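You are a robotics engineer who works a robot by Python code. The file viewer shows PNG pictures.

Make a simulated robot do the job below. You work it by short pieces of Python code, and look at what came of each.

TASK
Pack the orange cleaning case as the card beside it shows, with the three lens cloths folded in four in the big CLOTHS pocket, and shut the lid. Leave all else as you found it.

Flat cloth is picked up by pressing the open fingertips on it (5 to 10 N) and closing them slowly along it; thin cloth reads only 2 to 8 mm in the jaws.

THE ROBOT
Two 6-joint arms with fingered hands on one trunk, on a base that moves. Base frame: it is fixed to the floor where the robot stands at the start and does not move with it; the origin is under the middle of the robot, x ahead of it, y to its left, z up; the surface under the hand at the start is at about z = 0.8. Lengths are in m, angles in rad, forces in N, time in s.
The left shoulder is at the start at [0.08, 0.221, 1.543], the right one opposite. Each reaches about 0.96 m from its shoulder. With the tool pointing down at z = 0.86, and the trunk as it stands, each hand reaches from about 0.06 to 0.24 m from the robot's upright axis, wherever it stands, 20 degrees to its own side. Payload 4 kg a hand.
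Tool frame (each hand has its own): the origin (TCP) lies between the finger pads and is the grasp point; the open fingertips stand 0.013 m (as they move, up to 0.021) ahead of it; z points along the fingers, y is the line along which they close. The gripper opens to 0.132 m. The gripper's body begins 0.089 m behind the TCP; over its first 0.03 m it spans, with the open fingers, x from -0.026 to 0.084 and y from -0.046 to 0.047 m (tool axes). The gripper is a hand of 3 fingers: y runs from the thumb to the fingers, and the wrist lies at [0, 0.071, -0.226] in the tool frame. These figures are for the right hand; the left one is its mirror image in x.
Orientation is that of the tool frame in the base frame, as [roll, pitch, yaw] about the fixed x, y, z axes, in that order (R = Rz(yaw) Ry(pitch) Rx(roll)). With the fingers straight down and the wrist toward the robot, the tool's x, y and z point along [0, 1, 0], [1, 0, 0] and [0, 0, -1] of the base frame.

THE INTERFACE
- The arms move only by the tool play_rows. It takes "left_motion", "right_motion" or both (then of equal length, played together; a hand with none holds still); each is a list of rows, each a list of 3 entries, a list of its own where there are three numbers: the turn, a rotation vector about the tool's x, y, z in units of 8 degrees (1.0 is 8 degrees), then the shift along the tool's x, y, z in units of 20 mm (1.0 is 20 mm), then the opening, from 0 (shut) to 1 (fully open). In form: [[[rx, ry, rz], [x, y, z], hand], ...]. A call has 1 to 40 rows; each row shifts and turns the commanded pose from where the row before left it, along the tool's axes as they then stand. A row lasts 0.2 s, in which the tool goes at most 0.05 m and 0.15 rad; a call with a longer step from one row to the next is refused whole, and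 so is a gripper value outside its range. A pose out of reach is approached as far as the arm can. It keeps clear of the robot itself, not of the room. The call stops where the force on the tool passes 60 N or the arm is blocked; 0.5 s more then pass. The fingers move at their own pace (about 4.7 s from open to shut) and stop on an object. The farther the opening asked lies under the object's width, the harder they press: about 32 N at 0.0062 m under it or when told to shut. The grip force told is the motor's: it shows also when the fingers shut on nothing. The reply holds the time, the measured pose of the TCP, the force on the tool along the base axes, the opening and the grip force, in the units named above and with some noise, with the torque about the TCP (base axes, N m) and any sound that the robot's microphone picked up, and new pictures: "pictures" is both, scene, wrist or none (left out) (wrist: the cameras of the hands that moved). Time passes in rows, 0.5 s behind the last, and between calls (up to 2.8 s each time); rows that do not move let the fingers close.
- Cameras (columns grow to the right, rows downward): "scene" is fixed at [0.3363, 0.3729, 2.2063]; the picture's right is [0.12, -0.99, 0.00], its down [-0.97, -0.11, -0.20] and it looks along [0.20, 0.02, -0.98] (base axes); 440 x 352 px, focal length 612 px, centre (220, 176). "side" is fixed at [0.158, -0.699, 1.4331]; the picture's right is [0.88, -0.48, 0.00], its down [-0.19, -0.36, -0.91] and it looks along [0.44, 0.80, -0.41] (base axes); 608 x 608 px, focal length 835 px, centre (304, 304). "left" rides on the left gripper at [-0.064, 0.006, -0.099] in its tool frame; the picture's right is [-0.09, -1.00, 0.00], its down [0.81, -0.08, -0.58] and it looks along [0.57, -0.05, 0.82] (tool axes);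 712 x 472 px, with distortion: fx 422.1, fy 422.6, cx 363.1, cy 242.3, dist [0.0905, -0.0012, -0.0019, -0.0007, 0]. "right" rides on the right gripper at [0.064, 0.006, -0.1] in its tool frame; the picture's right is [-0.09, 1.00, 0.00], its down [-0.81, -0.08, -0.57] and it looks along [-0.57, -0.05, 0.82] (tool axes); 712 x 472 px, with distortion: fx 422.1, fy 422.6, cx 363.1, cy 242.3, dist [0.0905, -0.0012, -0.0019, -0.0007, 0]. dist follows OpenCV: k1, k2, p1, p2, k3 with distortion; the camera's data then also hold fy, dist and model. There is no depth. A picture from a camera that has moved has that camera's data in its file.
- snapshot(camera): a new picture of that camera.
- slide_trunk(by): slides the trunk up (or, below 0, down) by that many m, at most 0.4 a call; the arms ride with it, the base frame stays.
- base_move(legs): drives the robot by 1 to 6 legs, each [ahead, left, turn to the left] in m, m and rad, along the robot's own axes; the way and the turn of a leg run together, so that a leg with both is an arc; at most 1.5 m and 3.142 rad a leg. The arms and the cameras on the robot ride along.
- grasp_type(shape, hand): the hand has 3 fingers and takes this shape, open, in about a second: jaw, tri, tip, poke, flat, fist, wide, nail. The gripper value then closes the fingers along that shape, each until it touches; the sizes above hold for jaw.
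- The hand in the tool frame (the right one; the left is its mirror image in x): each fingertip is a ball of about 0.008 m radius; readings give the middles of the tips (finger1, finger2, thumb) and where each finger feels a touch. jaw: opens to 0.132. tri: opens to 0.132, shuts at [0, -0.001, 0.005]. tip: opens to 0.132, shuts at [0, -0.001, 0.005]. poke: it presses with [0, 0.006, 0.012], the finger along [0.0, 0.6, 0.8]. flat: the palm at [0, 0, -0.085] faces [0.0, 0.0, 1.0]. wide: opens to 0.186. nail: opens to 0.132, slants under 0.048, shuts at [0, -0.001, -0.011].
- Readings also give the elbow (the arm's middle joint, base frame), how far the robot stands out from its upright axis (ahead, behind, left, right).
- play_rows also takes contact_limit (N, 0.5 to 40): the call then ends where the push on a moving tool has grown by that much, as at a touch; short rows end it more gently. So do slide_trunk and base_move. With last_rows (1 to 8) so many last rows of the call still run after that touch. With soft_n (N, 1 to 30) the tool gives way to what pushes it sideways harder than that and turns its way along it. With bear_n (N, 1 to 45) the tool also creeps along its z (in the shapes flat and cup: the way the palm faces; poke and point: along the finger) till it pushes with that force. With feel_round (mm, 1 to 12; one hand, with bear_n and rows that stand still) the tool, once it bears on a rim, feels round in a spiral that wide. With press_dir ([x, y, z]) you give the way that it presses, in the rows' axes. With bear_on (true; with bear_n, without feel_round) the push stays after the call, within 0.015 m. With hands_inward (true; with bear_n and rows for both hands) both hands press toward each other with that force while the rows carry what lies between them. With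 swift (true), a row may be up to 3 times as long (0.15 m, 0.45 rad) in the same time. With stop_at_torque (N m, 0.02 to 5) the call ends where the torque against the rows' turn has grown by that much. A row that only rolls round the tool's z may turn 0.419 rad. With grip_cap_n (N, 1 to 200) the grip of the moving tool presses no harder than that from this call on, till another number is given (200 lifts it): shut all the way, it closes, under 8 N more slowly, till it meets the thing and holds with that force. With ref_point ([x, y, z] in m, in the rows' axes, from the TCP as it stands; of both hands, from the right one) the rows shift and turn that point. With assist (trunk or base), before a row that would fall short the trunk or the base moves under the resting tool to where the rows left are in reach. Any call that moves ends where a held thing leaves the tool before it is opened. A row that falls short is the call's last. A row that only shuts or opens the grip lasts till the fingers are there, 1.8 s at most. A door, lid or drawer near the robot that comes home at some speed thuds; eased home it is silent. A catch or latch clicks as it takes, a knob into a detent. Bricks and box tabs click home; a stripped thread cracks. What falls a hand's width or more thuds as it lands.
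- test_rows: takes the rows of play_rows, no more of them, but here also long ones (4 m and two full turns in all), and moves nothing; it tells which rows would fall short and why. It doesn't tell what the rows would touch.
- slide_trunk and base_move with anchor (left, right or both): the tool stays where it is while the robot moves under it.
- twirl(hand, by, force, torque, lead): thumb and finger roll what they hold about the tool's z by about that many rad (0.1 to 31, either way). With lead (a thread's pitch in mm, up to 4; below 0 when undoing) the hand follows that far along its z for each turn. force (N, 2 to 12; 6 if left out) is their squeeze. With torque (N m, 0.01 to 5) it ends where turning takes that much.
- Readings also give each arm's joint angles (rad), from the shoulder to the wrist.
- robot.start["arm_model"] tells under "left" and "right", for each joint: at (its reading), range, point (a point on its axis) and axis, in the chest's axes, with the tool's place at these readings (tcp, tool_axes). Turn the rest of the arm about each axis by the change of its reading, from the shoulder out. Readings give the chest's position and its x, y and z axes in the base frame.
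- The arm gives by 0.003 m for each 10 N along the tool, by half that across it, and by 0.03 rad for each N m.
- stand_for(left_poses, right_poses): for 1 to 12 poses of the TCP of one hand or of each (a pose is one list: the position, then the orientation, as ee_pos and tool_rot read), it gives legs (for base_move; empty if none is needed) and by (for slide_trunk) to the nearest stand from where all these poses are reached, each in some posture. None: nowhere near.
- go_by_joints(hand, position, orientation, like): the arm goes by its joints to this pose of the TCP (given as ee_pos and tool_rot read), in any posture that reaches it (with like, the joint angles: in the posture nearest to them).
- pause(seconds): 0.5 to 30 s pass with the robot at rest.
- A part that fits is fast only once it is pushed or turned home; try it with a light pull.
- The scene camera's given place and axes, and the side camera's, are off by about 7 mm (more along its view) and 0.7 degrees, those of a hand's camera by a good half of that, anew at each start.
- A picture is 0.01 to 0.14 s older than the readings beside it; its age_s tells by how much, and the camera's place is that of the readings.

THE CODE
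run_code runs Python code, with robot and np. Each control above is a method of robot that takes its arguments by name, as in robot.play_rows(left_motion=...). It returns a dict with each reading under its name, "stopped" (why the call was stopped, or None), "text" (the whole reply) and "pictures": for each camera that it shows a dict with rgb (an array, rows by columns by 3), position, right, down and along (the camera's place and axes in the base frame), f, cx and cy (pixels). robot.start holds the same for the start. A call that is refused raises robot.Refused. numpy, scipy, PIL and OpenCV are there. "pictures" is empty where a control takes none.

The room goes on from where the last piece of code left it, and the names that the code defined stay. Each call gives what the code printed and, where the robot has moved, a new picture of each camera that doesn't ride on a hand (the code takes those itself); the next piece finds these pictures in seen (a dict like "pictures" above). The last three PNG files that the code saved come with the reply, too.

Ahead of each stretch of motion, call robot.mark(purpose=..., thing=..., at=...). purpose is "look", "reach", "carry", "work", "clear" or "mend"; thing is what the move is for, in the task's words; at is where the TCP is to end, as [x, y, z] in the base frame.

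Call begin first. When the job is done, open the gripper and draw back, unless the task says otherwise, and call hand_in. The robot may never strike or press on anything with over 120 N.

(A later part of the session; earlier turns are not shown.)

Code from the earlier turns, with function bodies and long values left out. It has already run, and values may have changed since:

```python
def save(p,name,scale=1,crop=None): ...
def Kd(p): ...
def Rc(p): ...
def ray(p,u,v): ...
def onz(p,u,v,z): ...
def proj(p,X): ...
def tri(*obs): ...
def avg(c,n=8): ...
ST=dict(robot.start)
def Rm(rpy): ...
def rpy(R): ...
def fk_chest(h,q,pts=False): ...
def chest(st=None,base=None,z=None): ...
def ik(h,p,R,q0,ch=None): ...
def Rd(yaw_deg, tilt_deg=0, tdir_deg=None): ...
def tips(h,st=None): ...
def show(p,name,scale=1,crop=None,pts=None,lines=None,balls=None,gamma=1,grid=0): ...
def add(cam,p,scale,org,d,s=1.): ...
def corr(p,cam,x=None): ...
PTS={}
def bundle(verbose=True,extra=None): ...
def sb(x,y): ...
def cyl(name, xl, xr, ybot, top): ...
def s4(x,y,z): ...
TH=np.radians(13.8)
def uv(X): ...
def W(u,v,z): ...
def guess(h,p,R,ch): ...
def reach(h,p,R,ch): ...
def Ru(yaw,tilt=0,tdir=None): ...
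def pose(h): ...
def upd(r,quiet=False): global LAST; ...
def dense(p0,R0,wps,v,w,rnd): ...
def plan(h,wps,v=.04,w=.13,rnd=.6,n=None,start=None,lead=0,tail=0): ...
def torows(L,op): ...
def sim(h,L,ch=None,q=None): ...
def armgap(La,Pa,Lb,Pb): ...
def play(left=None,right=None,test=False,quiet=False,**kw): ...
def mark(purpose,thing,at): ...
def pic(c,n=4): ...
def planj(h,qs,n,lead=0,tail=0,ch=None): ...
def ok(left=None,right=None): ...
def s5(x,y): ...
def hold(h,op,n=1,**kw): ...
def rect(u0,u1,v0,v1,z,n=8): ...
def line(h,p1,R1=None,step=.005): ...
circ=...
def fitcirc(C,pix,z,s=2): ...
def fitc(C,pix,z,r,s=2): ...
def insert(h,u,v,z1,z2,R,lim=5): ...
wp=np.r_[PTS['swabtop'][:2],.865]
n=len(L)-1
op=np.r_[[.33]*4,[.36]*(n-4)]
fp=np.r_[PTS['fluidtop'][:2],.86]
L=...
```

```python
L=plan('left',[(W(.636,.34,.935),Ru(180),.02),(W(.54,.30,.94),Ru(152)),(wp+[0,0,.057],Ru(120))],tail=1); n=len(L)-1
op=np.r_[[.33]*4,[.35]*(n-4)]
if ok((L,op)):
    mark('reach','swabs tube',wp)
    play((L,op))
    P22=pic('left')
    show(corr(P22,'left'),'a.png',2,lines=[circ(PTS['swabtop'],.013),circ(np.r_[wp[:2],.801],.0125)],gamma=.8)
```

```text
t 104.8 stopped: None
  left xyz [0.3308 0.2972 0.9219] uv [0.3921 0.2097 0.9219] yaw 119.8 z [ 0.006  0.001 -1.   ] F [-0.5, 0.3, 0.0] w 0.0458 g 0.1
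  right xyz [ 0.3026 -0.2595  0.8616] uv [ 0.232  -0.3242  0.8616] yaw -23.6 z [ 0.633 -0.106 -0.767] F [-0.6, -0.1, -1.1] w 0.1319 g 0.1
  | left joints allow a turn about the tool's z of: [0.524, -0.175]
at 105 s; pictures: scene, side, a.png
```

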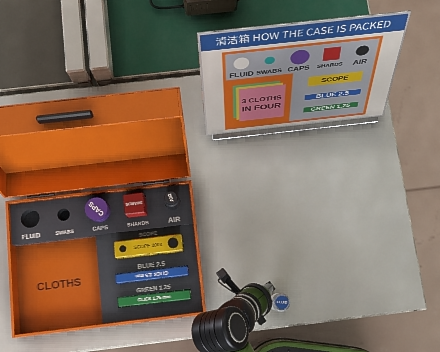

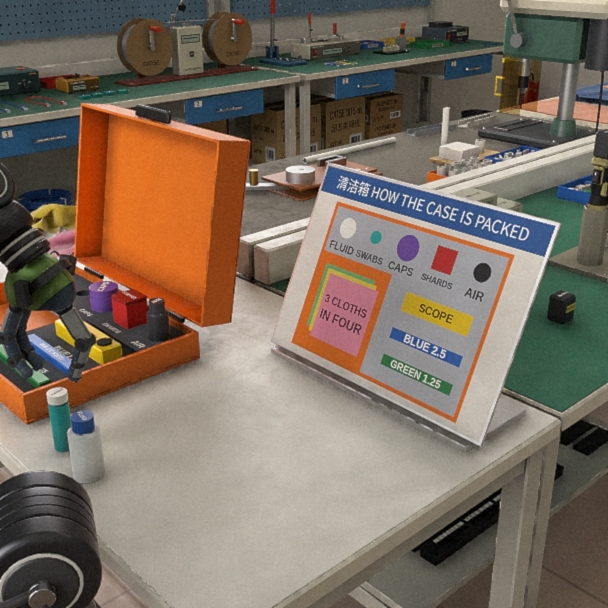

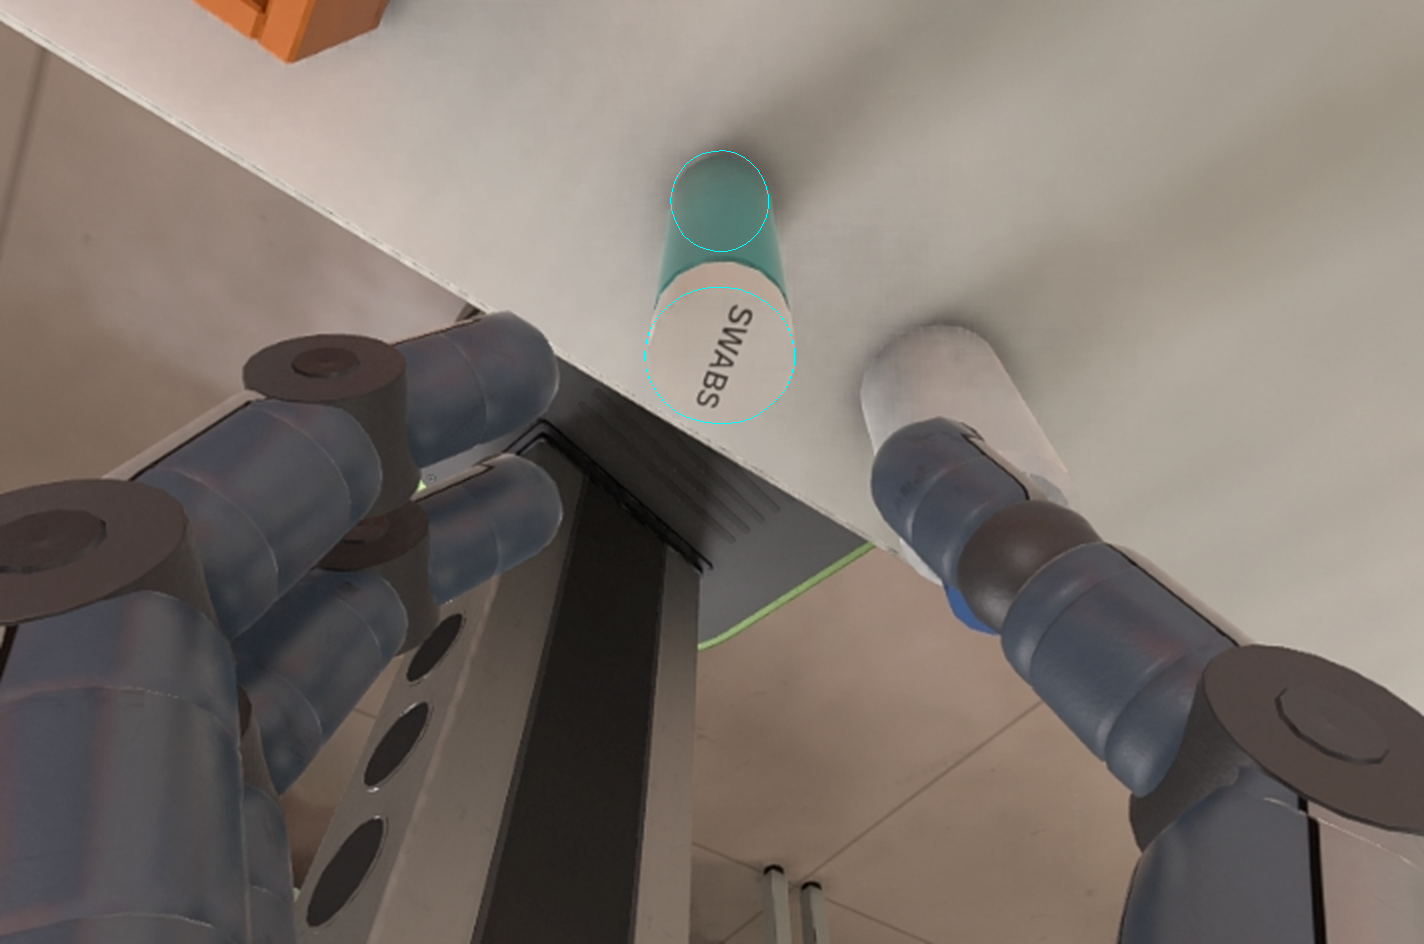

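```python
play((plan('left',[(wp,Ru(120))],v=.02,tail=1),.3),quiet=True)
hold('left',0.,2,grip_cap_n=10)
p,R=pose('left'); zg=p[2]
hW=W(.634,.5868,0)
L=plan('left',[(p+W(.003,0,.045),Ru(120),.025),(W(.46,.255,.95),Ru(130)),(W(.57,.50,.955),Ru(170)),(hW+[0,0,.945],Ru(180),.025),(hW+[0,0,.919],Ru(180),.015)],tail=1)
sim('left',L)
if .012<ST['left_gripper_width']<.03 and ok(L):
    mark('carry','swabs tube',hW+[0,0,.877])
    play(L)
    P23=pic('left'); C=corr(P23,'left'); p2,R2=pose('left'); zb=p2[2]-(zg-.801)
    show(C,'a.png',3,(180,0,560,330),lines=[circ(np.r_[p2[:2],zb],.0128),circ(np.r_[p2[:2],zb+.088],.013),circ(hW+[0,0,.8405],.015)],gamma=.5)
    show(corr(pic('side'),'side'),'b.png',8,(30,220,150,330),lines=[circ(np.r_[p2[:2],zb],.0128),circ(hW+[0,0,.8405],.015)],gamma=.6)
```

```text
t 108.5 stopped: None
  left xyz [0.3308 0.2975 0.8651] uv [0.3922 0.21   0.8651] yaw 120.3 z [-0.006 -0.001 -1.   ] F [-0.6, 0.8, 0.6] w 0.0194 g 7.4
  right xyz [ 0.3026 -0.2595  0.8616] uv [ 0.232  -0.3242  0.8616] yaw -23.6 z [ 0.633 -0.106 -0.767] F [-0.4, 0.1, -0.9] w 0.1319 g 0.0
  | left_mean force: [-0.75, 0.83, 0.67]
  | left_touch: [[-0.0089, 0.012, 0.0048], [0.0072, 0.0109, 0.0043], [-0.0005, -0.0122, 0.0037]]
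  | right_mean force: [-0.53, -0.17, -1.04]
  | left joints allow a turn about the tool's z of: [0.698, -0.175]
left rows 21 maxerr 0.0000 minmargin 0.33 at 6 min elbow 1.01 q [ 0.97  0.6   0.    1.01  0.5  -1.11  2.3 ]
t 113.6 stopped: None
  left xyz [0.4767 0.7205 0.9193] uv [0.6348 0.586  0.9193] yaw -180.0 z [ 0.001  0.003 -1.   ] F [-0.6, 0.0, 1.0] w 0.0193 g 9.7
  right xyz [ 0.3032 -0.2587  0.8616] uv [ 0.2327 -0.3236  0.8616] yaw -23.5 z [ 0.633 -0.107 -0.767] F [-0.5, 0.1, -1.0] w 0.1319 g 0.0
  | left_touch: [[-0.0093, 0.0116, 0.0057], [0.0081, 0.0113, 0.0034], [0.0005, -0.0114, 0.0039]]
  | left joints allow a turn about the tool's z of: [1.047, -0.524]
at 114 s; pictures: scene, side, a.png, b.png
```

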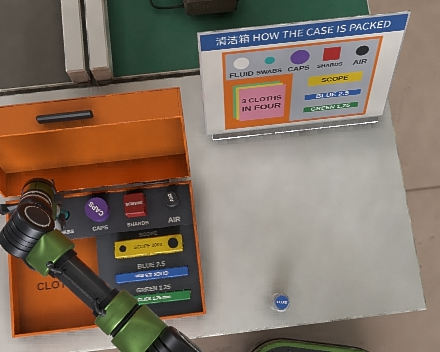

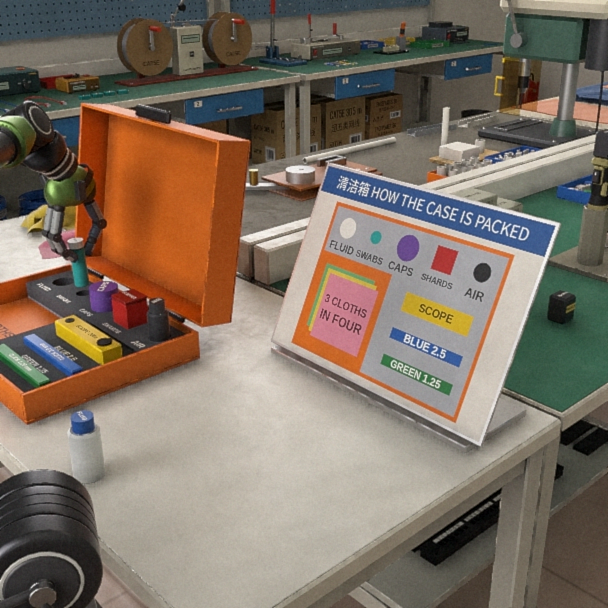

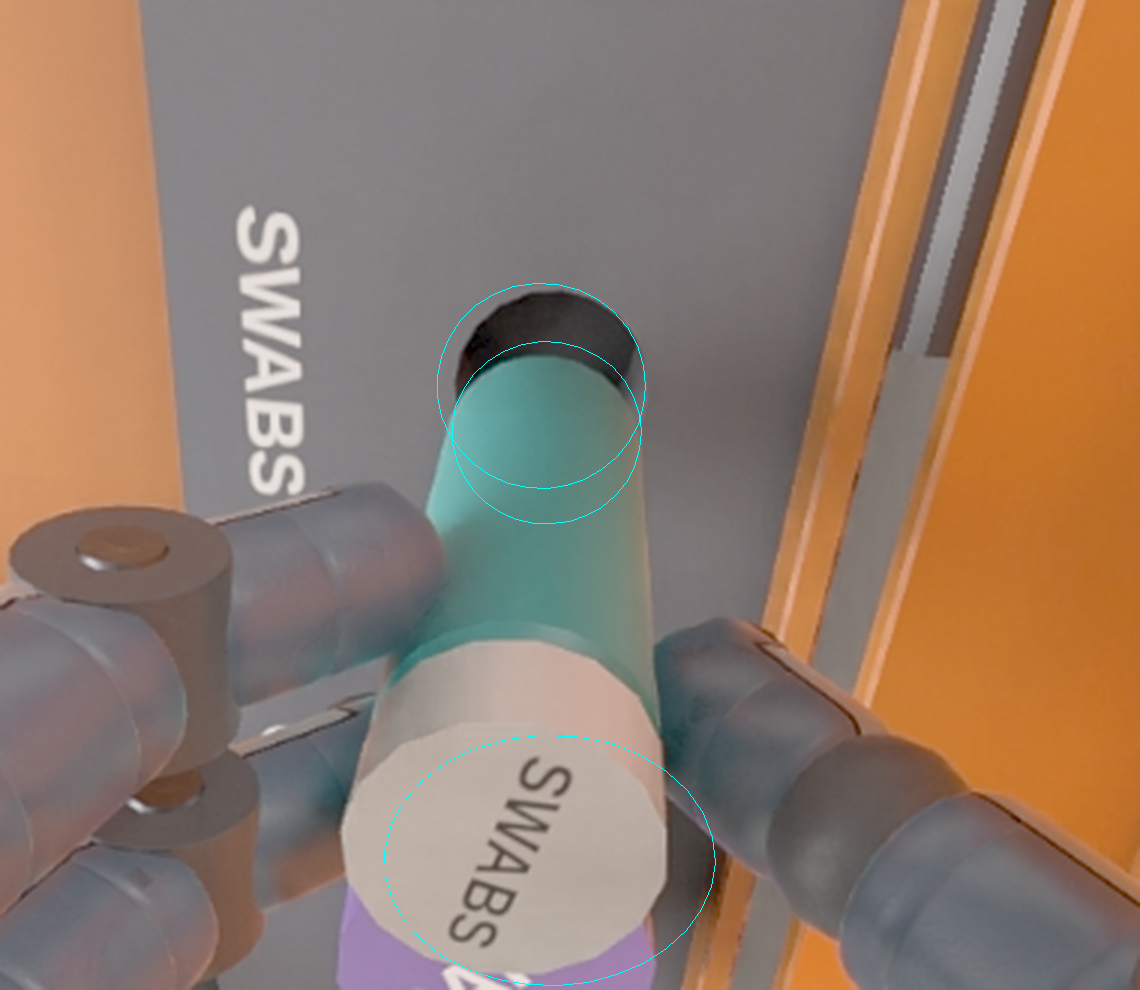

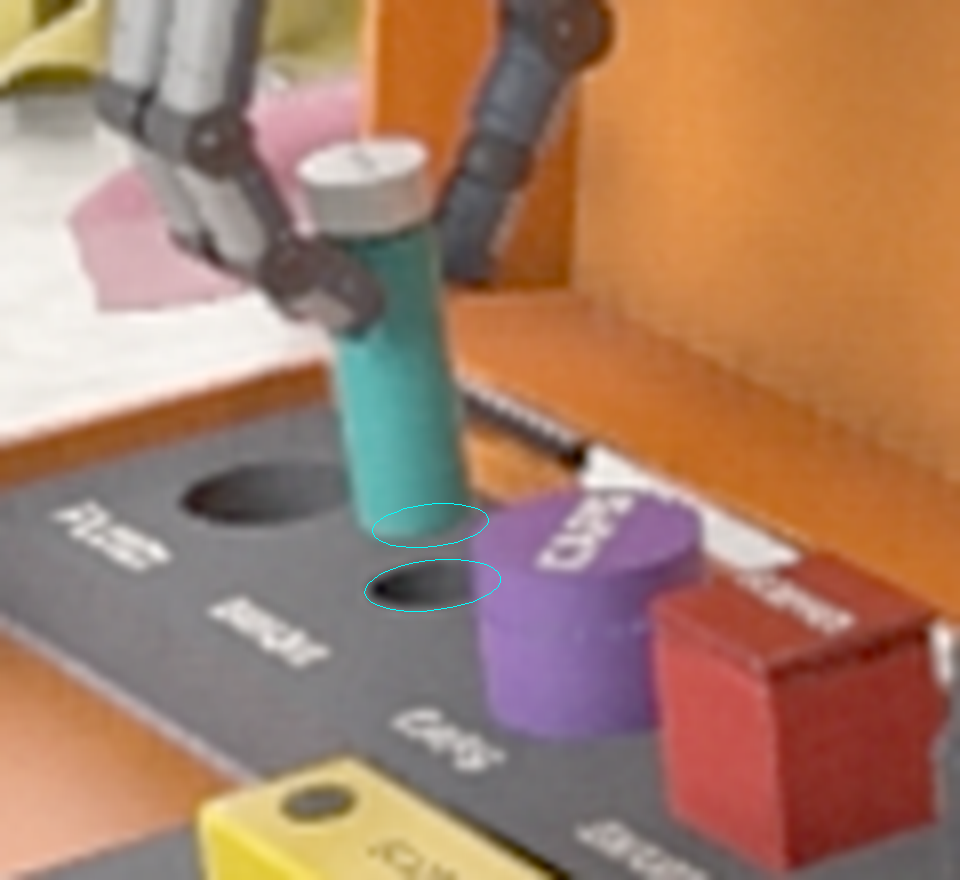

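```python
def cp3(L): return [(180+x/3,y/3) for x,y in L]
C=corr(P23,'left')
tb=cp3([(459,400),(480,372),(510,357),(545,353),(580,361),(610,380),(630,405)]); hb=cp3([(455,395),(462,350),(485,317),(520,296),(560,291),(600,305),(633,340),(645,380)])
print(fitcirc(C,tb,zb,1)[1],fitcirc(C,hb,.8405,1)[1])
a=fitc(C,tb,zb,.012,1); b=fitc(C,hb,.8405,.014,1); print(uv(a),uv(b),uv(p2))
t=uv(p2+b-a); print(t)
insert('left',t[0],t[1],.912,.8755,Ru(180),4)
show(corr(pic('left'),'left'),'a.png',1.5,gamma=.6)
```

```text
0.013125813167005812 0.013674203559672046
[0.6343 0.5856 0.8552] [0.6353 0.5868 0.8405] [0.6348 0.586  0.9193]
[0.6358 0.5872 0.9046]
t 116.4 stopped: None
  left xyz [0.4778 0.7215 0.8764] uv [0.6361 0.5867 0.8764] yaw -180.1 z [-0.    -0.005 -1.   ] F [-0.8, 0.4, 3.0] w 0.0194 g 9.4
  right xyz [ 0.3032 -0.2587  0.8616] uv [ 0.2327 -0.3236  0.8616] yaw -23.5 z [ 0.633 -0.107 -0.767] F [-0.2, -0.2, -1.2] w 0.1319 g 0.1
  | left_touch: [[-0.0095, 0.0121, 0.0051], [0.0078, 0.0103, 0.0046], [0.0004, -0.011, 0.0042]]
  | left joints allow a turn about the tool's z of: [0.698, -0.524]
at 116 s; pictures: scene, side, a.png
```

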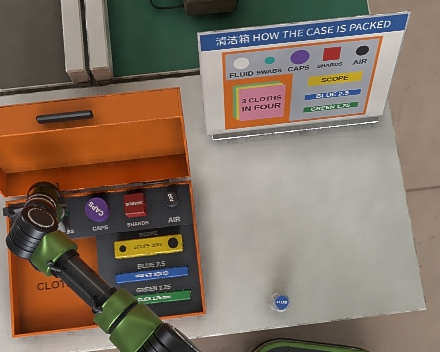

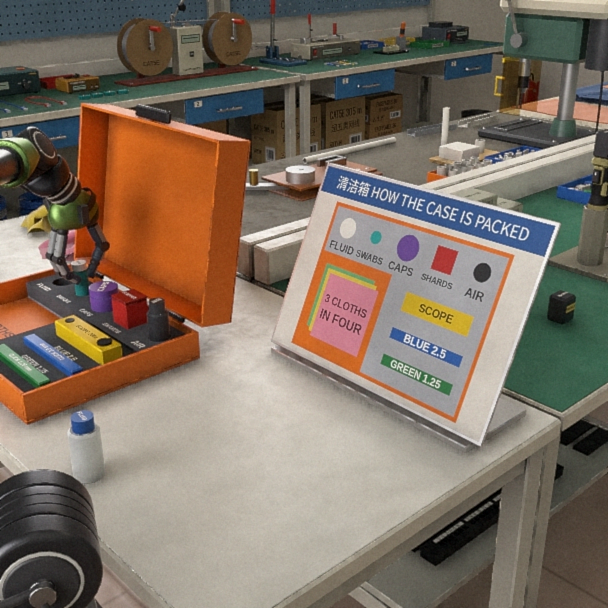

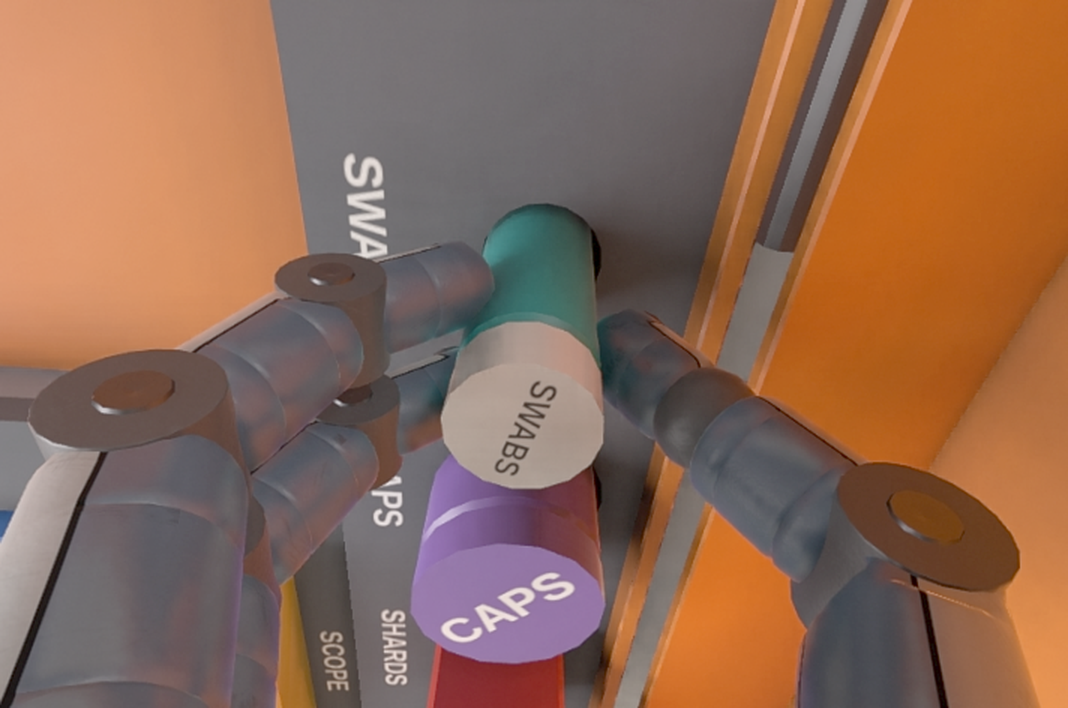

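```python
mark('clear','swabs tube',W(.63,.587,.935))
hold('left',.28,1,quiet=True)
fp=np.r_[PTS['fluidtop'][:2],.858]
L=plan('left',[(W(.635,.586,.935),Ru(180),.02),(W(.55,.45,.945),Ru(160)),(W(.44,.22,.94),Ru(130)),(fp+[0,0,.064],Ru(120))],tail=1)
sim('left',L); n=len(L)-1
op=np.r_[[.28]*4,[.46]*(n-4)]
if ok((L,op)):
    mark('reach','fluid bottle',fp)
    play((L,op))
    P24=pic('left')
    show(corr(P24,'left'),'a.png',2,lines=[circ(PTS['fluidtop'],.0135),circ(np.r_[fp[:2],.801],.02)],gamma=.8)
```

```text
left rows 20 maxerr 0.0000 minmargin 0.32 at 19 min elbow 0.84 q [ 0.22 -0.42  0.    2.25  0.59 -1.45  2.16]
t 122.8 stopped: None
  left xyz [0.3422 0.2185 0.9204] uv [0.3844 0.1306 0.9204] yaw 120.1 z [-0.001  0.001 -1.   ] F [-0.1, 0.5, 0.8] w 0.0604 g 0.0
  right xyz [ 0.3026 -0.2596  0.8616] uv [ 0.2319 -0.3243  0.8616] yaw -23.6 z [ 0.633 -0.106 -0.767] F [-0.4, -0.2, -1.2] w 0.1319 g 0.1
  | left joints allow a turn about the tool's z of: [0.698, -0.698]
at 123 s; pictures: scene, side, a.png
```

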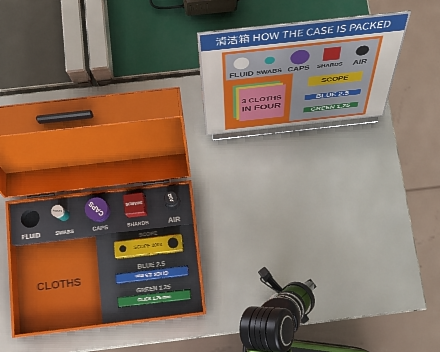

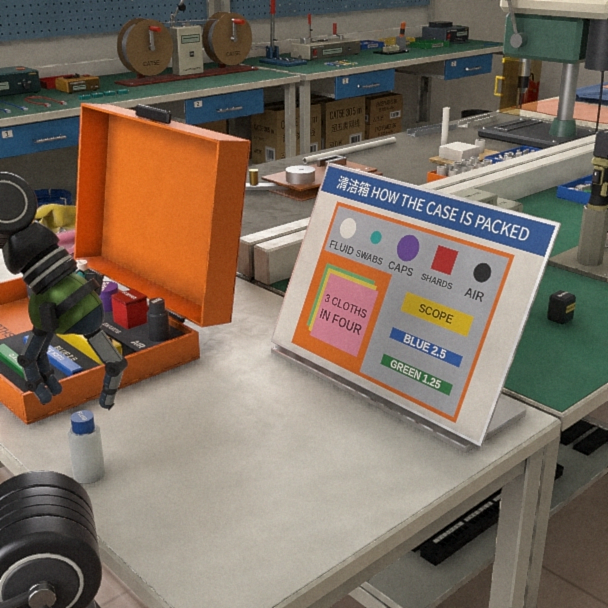

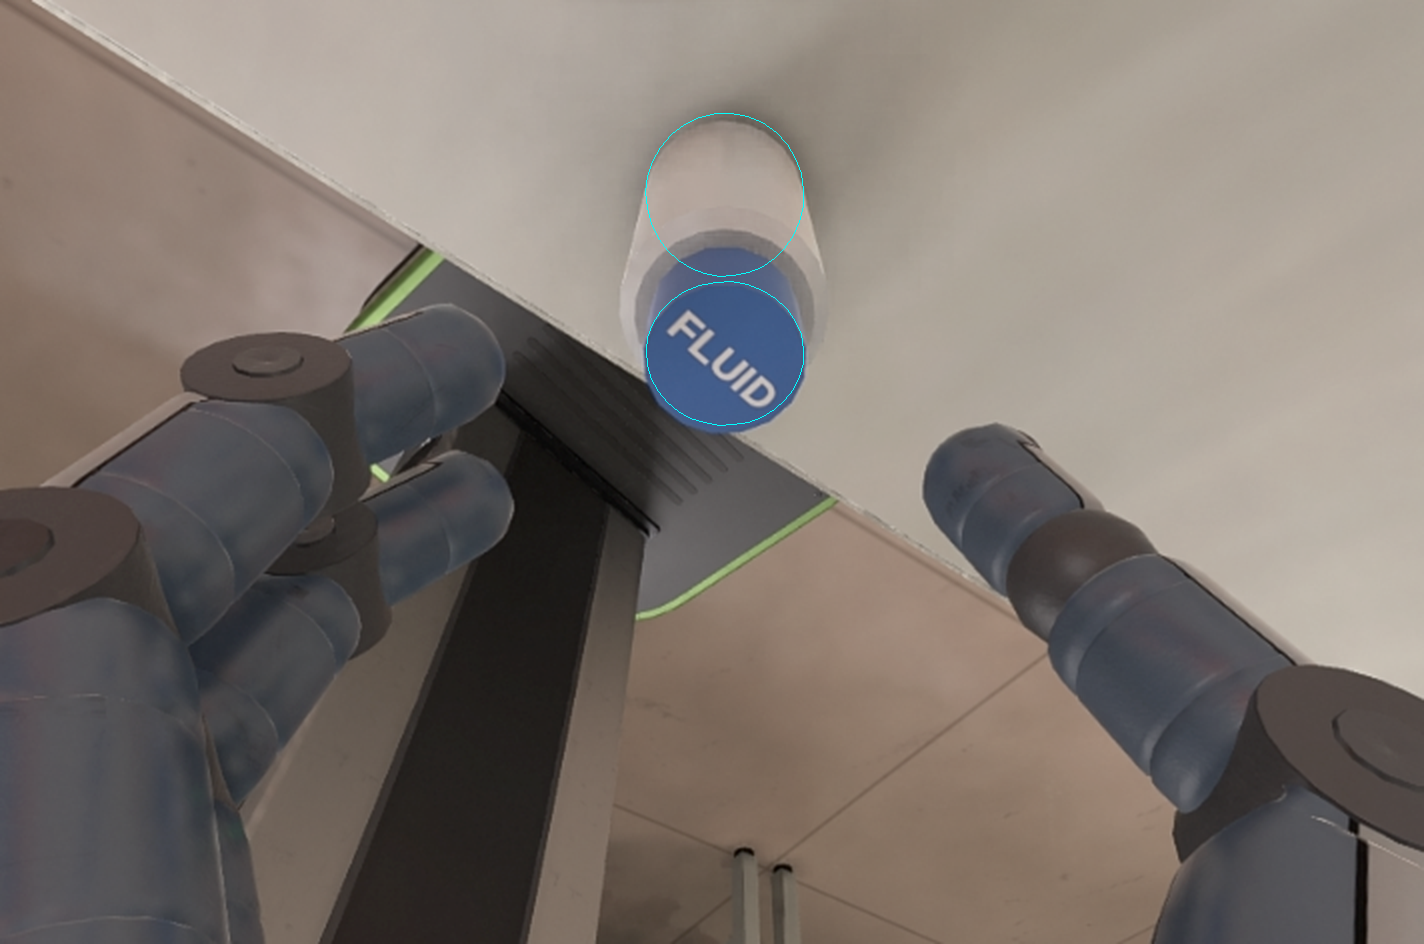

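```python
c=onz(corr(P24,'left'),724/2,359/2,.8885); print(uv(c)); fp=np.r_[c[:2],.858]
play((plan('left',[(fp,Ru(120))],v=.02,tail=1),.41),quiet=True)
hold('left',0.,2,grip_cap_n=14)
p,R=pose('left'); zg=p[2]
def drive(u,v,hd=None,**kw):
    x,y,th=ST['robot x, y, heading']; hd=TH if hd is None else hd; D=W(u,v,0)[:2]-[x,y]; dth=hd-th; a=-th-dth/2
    d=np.array([[np.cos(a),-np.sin(a)],[np.sin(a),np.cos(a)]])@D/np.sinc(dth/2/np.pi)
    r=upd(robot.base_move(legs=[[float(d[0]),float(d[1]),float(dth)]],**kw)); b=ST['robot x, y, heading']; print('base',uv([b[0],b[1],0]),np.degrees(b[2]-TH)); return r
L=plan('left',[(p+W(.003,0,.05),Ru(120),.025),(W(.47,.17,.955),Ru(135))])
sim('left',L)
if .028<ST['left_gripper_width']<.045 and ok(L):
    mark('carry','fluid bottle',W(.635,.661,.87))
    play(L,quiet=True)
    r=drive(0.,.33); print({k:v for k,v in r['pictures']['scene'].items() if k!='rgb'})
```

```text
[0.3853 0.13   0.8885]
t 126.3 stopped: None
  left xyz [0.3433 0.2177 0.8574] uv [0.3853 0.1295 0.8574] yaw 120.0 z [-0.001  0.001 -1.   ] F [-0.5, -0.2, 0.8] w 0.0328 g 12.9
  right xyz [ 0.3026 -0.2596  0.8616] uv [ 0.2319 -0.3243  0.8616] yaw -23.6 z [ 0.633 -0.106 -0.767] F [-0.6, -0.2, -1.1] w 0.1319 g 0.0
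  | left_mean force: [-0.5, 0.07, 0.87]
  | left_touch: [[-0.0089, 0.0193, 0.0049], [0.0081, 0.0193, 0.0054], [-0.0009, -0.0178, 0.0035]]
  | right_mean force: [-0.62, -0.19, -1.12]
  | left joints allow a turn about the tool's z of: [1.047, -0.698]
left rows 8 maxerr 0.0000 minmargin 0.37 at 5 min elbow 2.06 q [ 0.32 -0.19  0.    2.17  0.51 -1.5   2.36]
t 130.7 stopped: None
  left xyz [0.2615 0.6808 0.9559] uv [0.4163 0.5988 0.9559] yaw 148.2 z [-0.002  0.006 -1.   ] F [-0.6, 0.7, -0.4] w 0.0335 g 14.1
  right xyz [0.2775 0.1328 0.861 ] uv [0.3012 0.0628 0.861 ] yaw -10.0 z [ 0.64   0.044 -0.767] F [-0.3, 0.1, -0.8] w 0.1319 g 0.0
  | left_touch: [[-0.0087, 0.0203, 0.005], [0.0087, 0.019, 0.0045], [-0.0009, -0.0185, 0.0043]]
base [-0.0046  0.3266  0.    ] -0.4500833734518184
{'position': array([0.3363, 0.3729, 2.2063]), 'right': array([ 0.116 , -0.9933,  0.    ]), 'down': array([-0.973 , -0.1136, -0.201 ]), 'along': array([ 0.1997,  0.0233, -0.9796]), 'f': 612.2, 'cx': 220.0, 'cy': 176.0, 'age_s': 0.052}
at 131 s; pictures: scene, side
```

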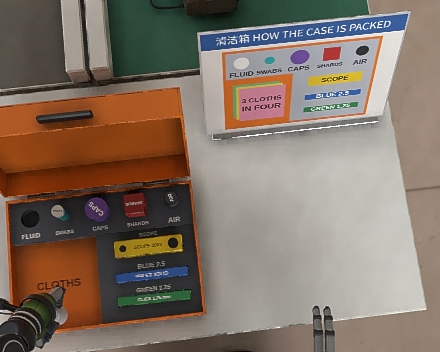

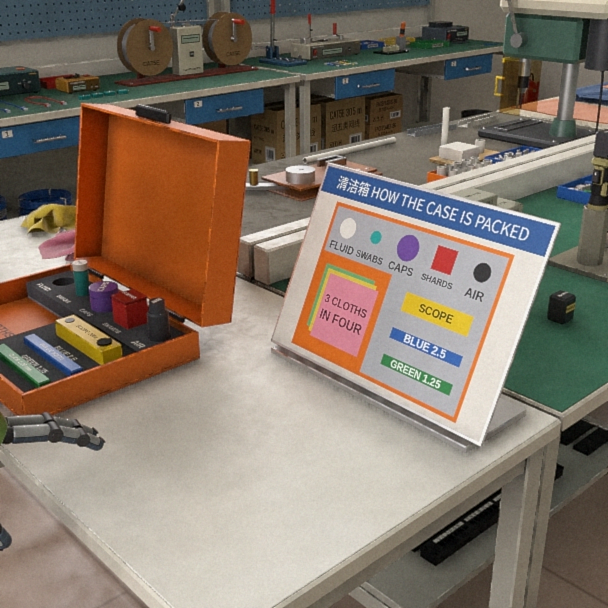

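```python
hFl=W(.635,.661,0)
L=plan('left',[(W(.60,.665,.95),Ru(168)),(hFl+[0,0,.935],Ru(168),.02),(hFl+[0,0,.914],Ru(168),.015)],tail=1)
sim('left',L)
if ok(L):
    mark('carry','fluid bottle',hFl+[0,0,.869])
    play(L)
    P25=pic('left'); C=corr(P25,'left'); p2,R2=pose('left'); zb=p2[2]-(zg-.801)
    show(C,'a.png',3,(180,0,560,330),lines=[circ(np.r_[p2[:2],zb],.019),circ(hFl+[0,0,.8405],.021)],gamma=.6)
    show(corr(pic('side'),'side'),'b.png',8,(10,210,130,320),lines=[circ(np.r_[p2[:2],zb],.019),circ(hFl+[0,0,.8405],.021)],gamma=.6)
```

```text
left rows 12 maxerr 0.0000 minmargin 0.36 at 7 min elbow 1.40 q [ 0.27  0.35  0.    1.4   0.33 -1.13  2.62]
t 133.9 stopped: None
  left xyz [0.4581 0.7949 0.9139] uv [0.6345 0.6627 0.9139] yaw -192.2 z [ 0.006  0.    -1.   ] F [-0.5, 0.0, -0.6] w 0.0335 g 13.4
  right xyz [0.2771 0.1351 0.8615] uv [0.3013 0.0651 0.8615] yaw -9.9 z [ 0.64   0.042 -0.767] F [0.2, -0.3, -0.6] w 0.1319 g 0.0
  | left_touch: [[-0.0093, 0.0197, 0.006], [0.0085, 0.0188, 0.0046], [-0.0013, -0.0179, 0.0035]]
  | left joints allow a turn about the tool's z of: [1.745, -0.175]
at 134 s; pictures: scene, side, a.png, b.png
```

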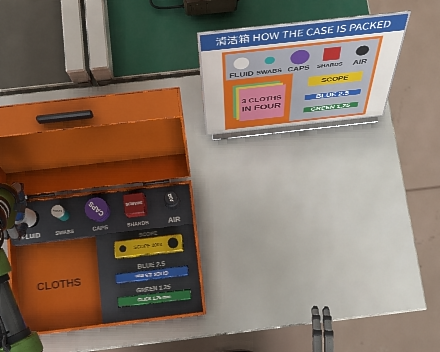

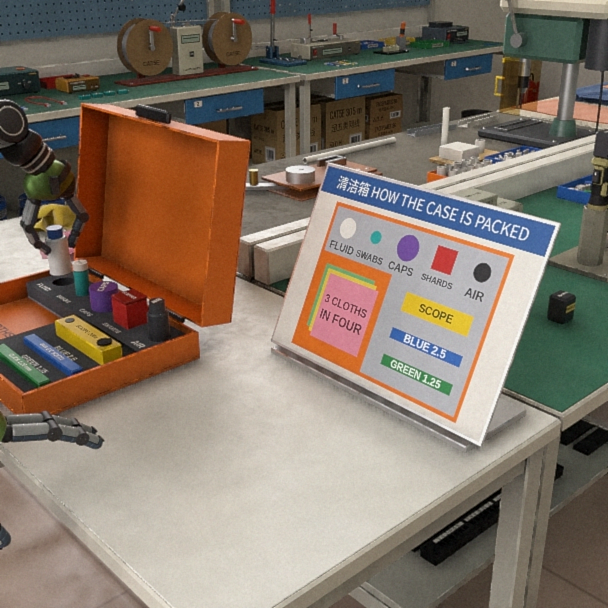

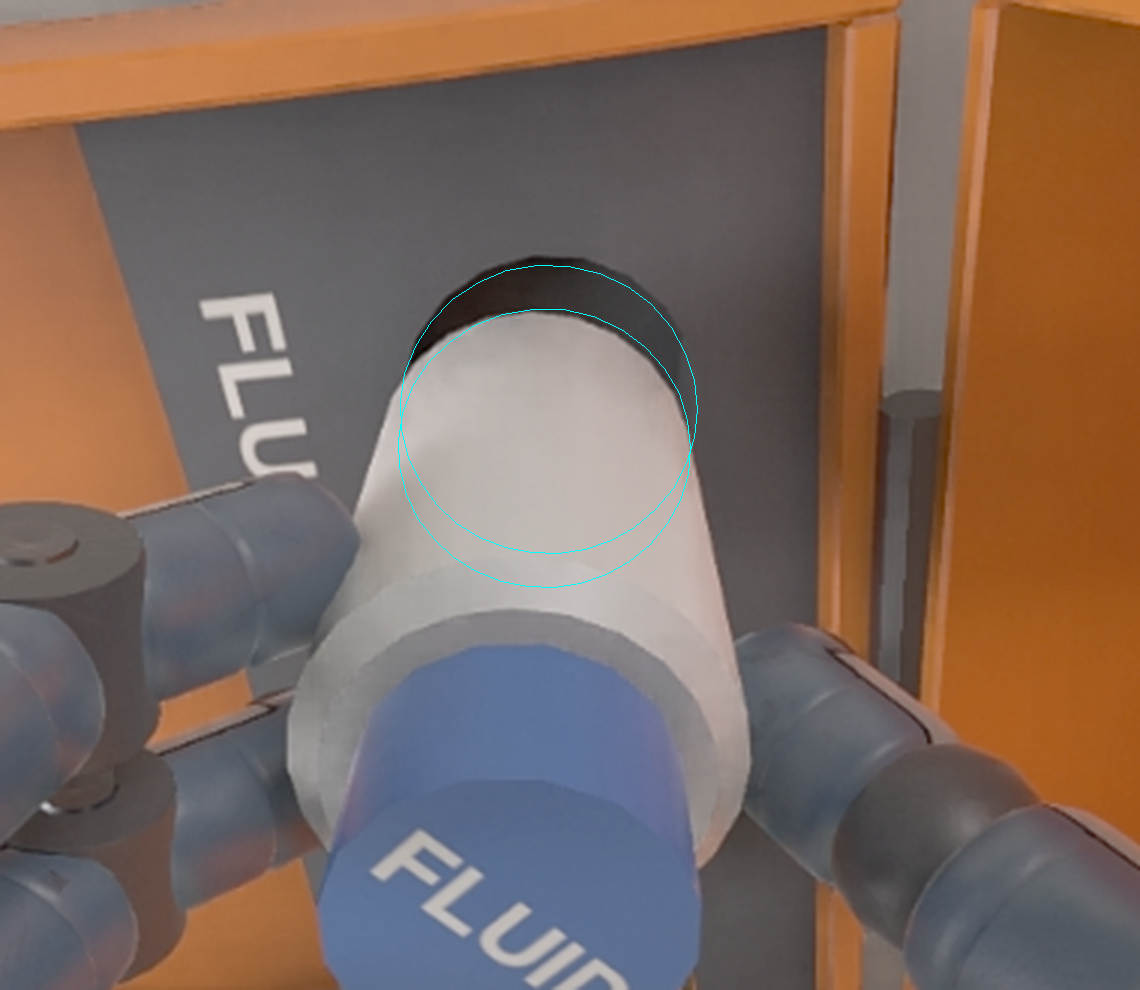

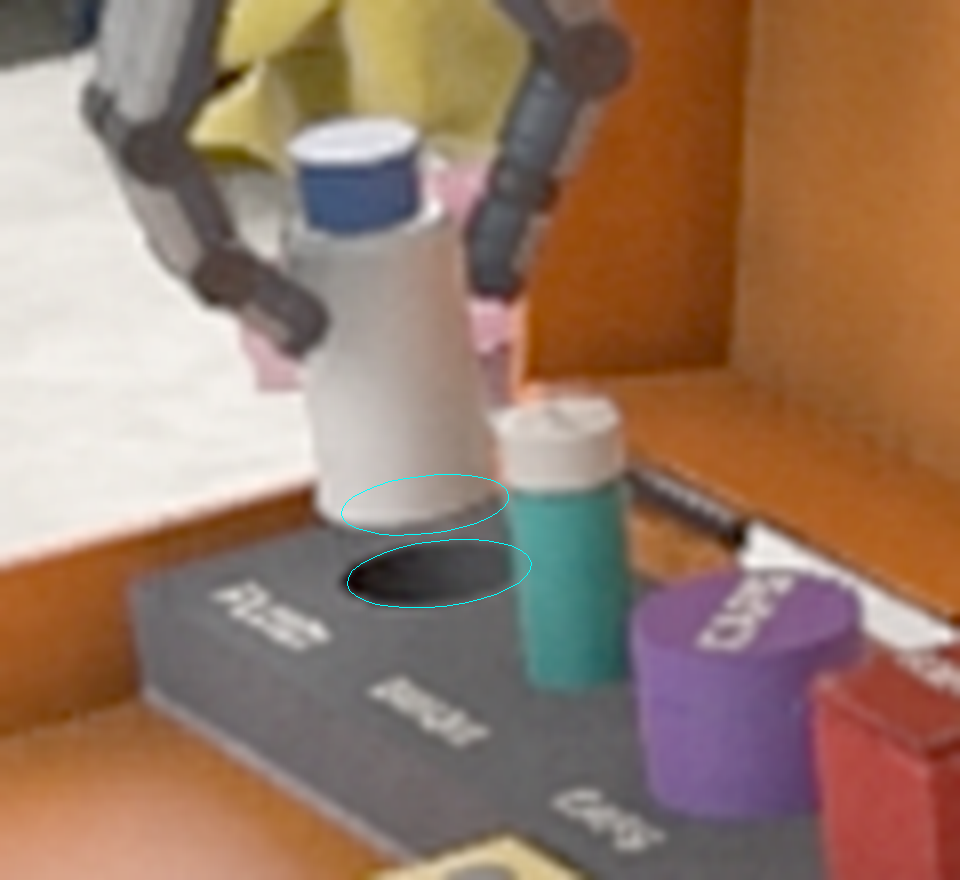

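```python
C=corr(P25,'left')
tb=cp3([(408,372),(440,342),(490,317),(540,311),(590,321),(640,352),(675,395)]); hb=cp3([(408,365),(432,315),(480,272),(545,256),(610,269),(660,307),(693,370)])
a=fitc(C,tb,zb,.019,1); b=fitc(C,hb,.8405,.021,1); print(uv(a),uv(b),uv(p2))
t=uv(p2+b-a); print(t)
insert('left',t[0],t[1],.906,.8682,Ru(168),4)
show(corr(pic('left'),'left'),'a.png',1.5,gamma=.6)
```

```text
[0.6333 0.6628 0.8575] [0.6352 0.6619 0.8405] [0.6345 0.6627 0.9139]
[0.6363 0.6619 0.8969]
t 136.8 stopped: None
  left xyz [0.46   0.7952 0.8691] uv [0.6364 0.6625 0.8691] yaw -191.7 z [-0.004 -0.    -1.   ] F [-0.4, -0.1, 2.8] w 0.0326 g 14.2
  right xyz [0.277  0.1351 0.8616] uv [0.3012 0.0651 0.8616] yaw -9.9 z [ 0.64   0.042 -0.767] F [-0.1, -0.3, -0.9] w 0.1319 g 0.1
  | left_touch: [[-0.0083, 0.0186, 0.0051], [0.0082, 0.0175, 0.005], [-0.0009, -0.0192, 0.0043]]
  | left joints allow a turn about the tool's z of: [2.094, -0.175]
at 137 s; pictures: scene, side, a.png
```

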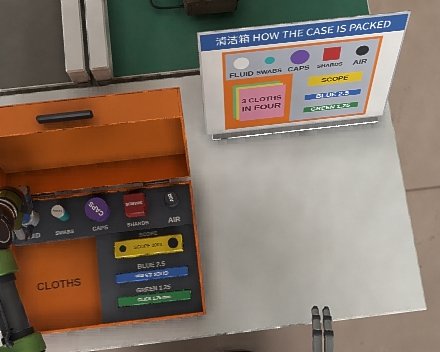

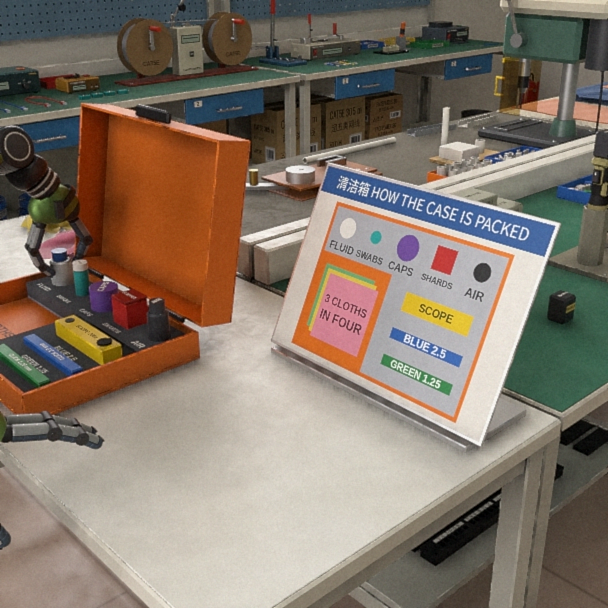

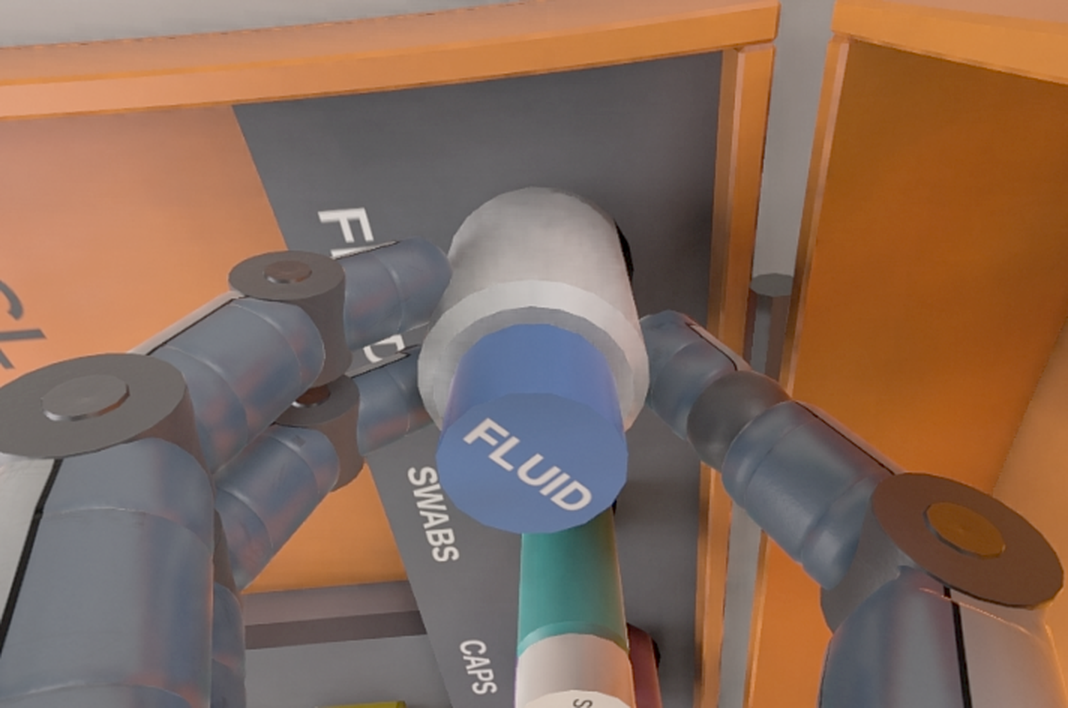

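```python
mark('clear','fluid bottle',W(.62,.66,.94))
hold('left',.37,1,quiet=True)
n=22
LL=plan('left',[(W(.634,.66,.94),Ru(168),.02),(W(.55,.60,1.0),Ru(135,20,0)),(W(.54,.50,1.12),Ru(90,50,0))],n=n)
LR=plan('right',[(W(.38,.10,.98),Ru(-45,45,0)),(W(.52,.20,1.12),Ru(-90,50,0))],n=n,lead=4)
Pa,_=sim('left',LL);Pb,_=sim('right',LR);print(armgap(LL,Pa,LR,Pb))
op=np.r_[[.37]*5,[1.]*(n-5)]
if ok((LL,op),LR):
    mark('reach','lens cloths',W(.54,1.12,1.12))
    play((LL,op),LR,quiet=True)
    drive(0.,.95)
    A1=pic('left'); B1=pic('right')
    show(A1,'a.png',2); show(B1,'b.png',2)
```

```text
left rows 22 maxerr 0.0000 minmargin 0.21 at 22 min elbow 1.27 q [ 0.09 -0.09  0.    2.35  0.77 -1.47  1.4 ]
right rows 22 maxerr 0.0000 minmargin 0.15 at 17 min elbow 2.18 q [-0.1  -0.14  0.    2.4   0.64 -1.39  1.51]
[0.44  0.44  0.44  0.44  0.44  0.44  0.44  0.439 0.439 0.439 0.438 0.437 0.435 0.436 0.438 0.439 0.414 0.387 0.36  0.334 0.313 0.302 0.3  ]
right hand would fall short: row 6, 7, 8 (row 6: the arm would meet the robot's body; short by 0.006 m and 0.035 rad; another posture of the arm reaches the last pose; with assist the robot looks for a place from which the rows are in reach)
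left fingertips at the last pose, as now bent (base frame): [[0.408, 0.649, 1.126], [0.393, 0.644, 1.107], [0.416, 0.583, 1.117]]
right fingertips at the last pose, as now bent (base frame): [[0.486, 0.248, 1.126], [0.471, 0.244, 1.108], [0.442, 0.391, 1.118]]
at 138 s; pictures: scene, side
```

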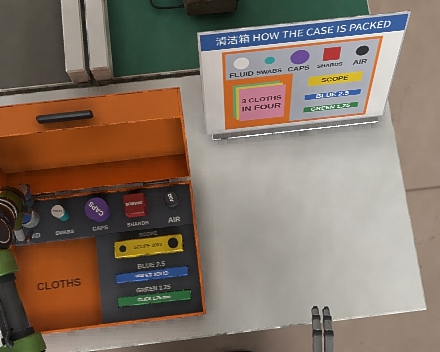

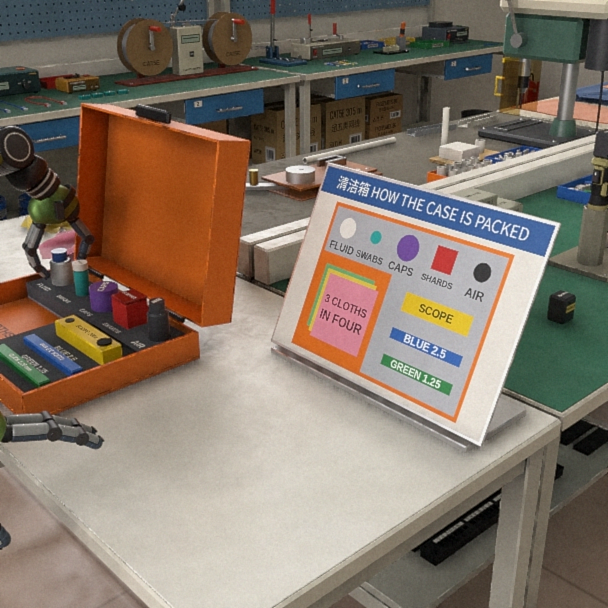

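```python
LR=plan('right',[(W(.40,.08,.93),Ru(-12,42,-5)),(W(.48,.13,1.03),Ru(-50,48,0)),(W(.53,.20,1.12),Ru(-90,50,0))],n=n,lead=2)
Pb,_=sim('right',LR)
if ok((LL,op),LR):
    mark('reach','lens cloths',W(.54,1.12,1.12))
    play((LL,op),LR,quiet=True)
    drive(0.,.95)
    A1=pic('left'); B1=pic('right')
    show(A1,'a.png',2); show(B1,'b.png',2)
```

```text
right rows 22 maxerr 0.0000 minmargin 0.17 at 10 min elbow 2.18 q [-0.09 -0.11  0.    2.37  0.64 -1.39  1.51]
t 147.3 stopped: None
  left xyz [0.2562 1.2193 1.1203] uv [0.5396 1.123  1.1203] yaw 90.7 z [ 0.74   0.191 -0.646] F [-1.5, -0.3, 0.2] w 0.1318 g 0.0
  right xyz [0.3212 0.9256 1.1201] uv [0.5327 0.8223 1.1201] yaw -89.5 z [ 0.74   0.19  -0.646] F [-0.3, -0.5, -1.0] w 0.1319 g 0.1
base [0.001 0.946 0.   ] 0.23746598070516847
at 147 s; pictures: scene, side, a.png, b.png
```

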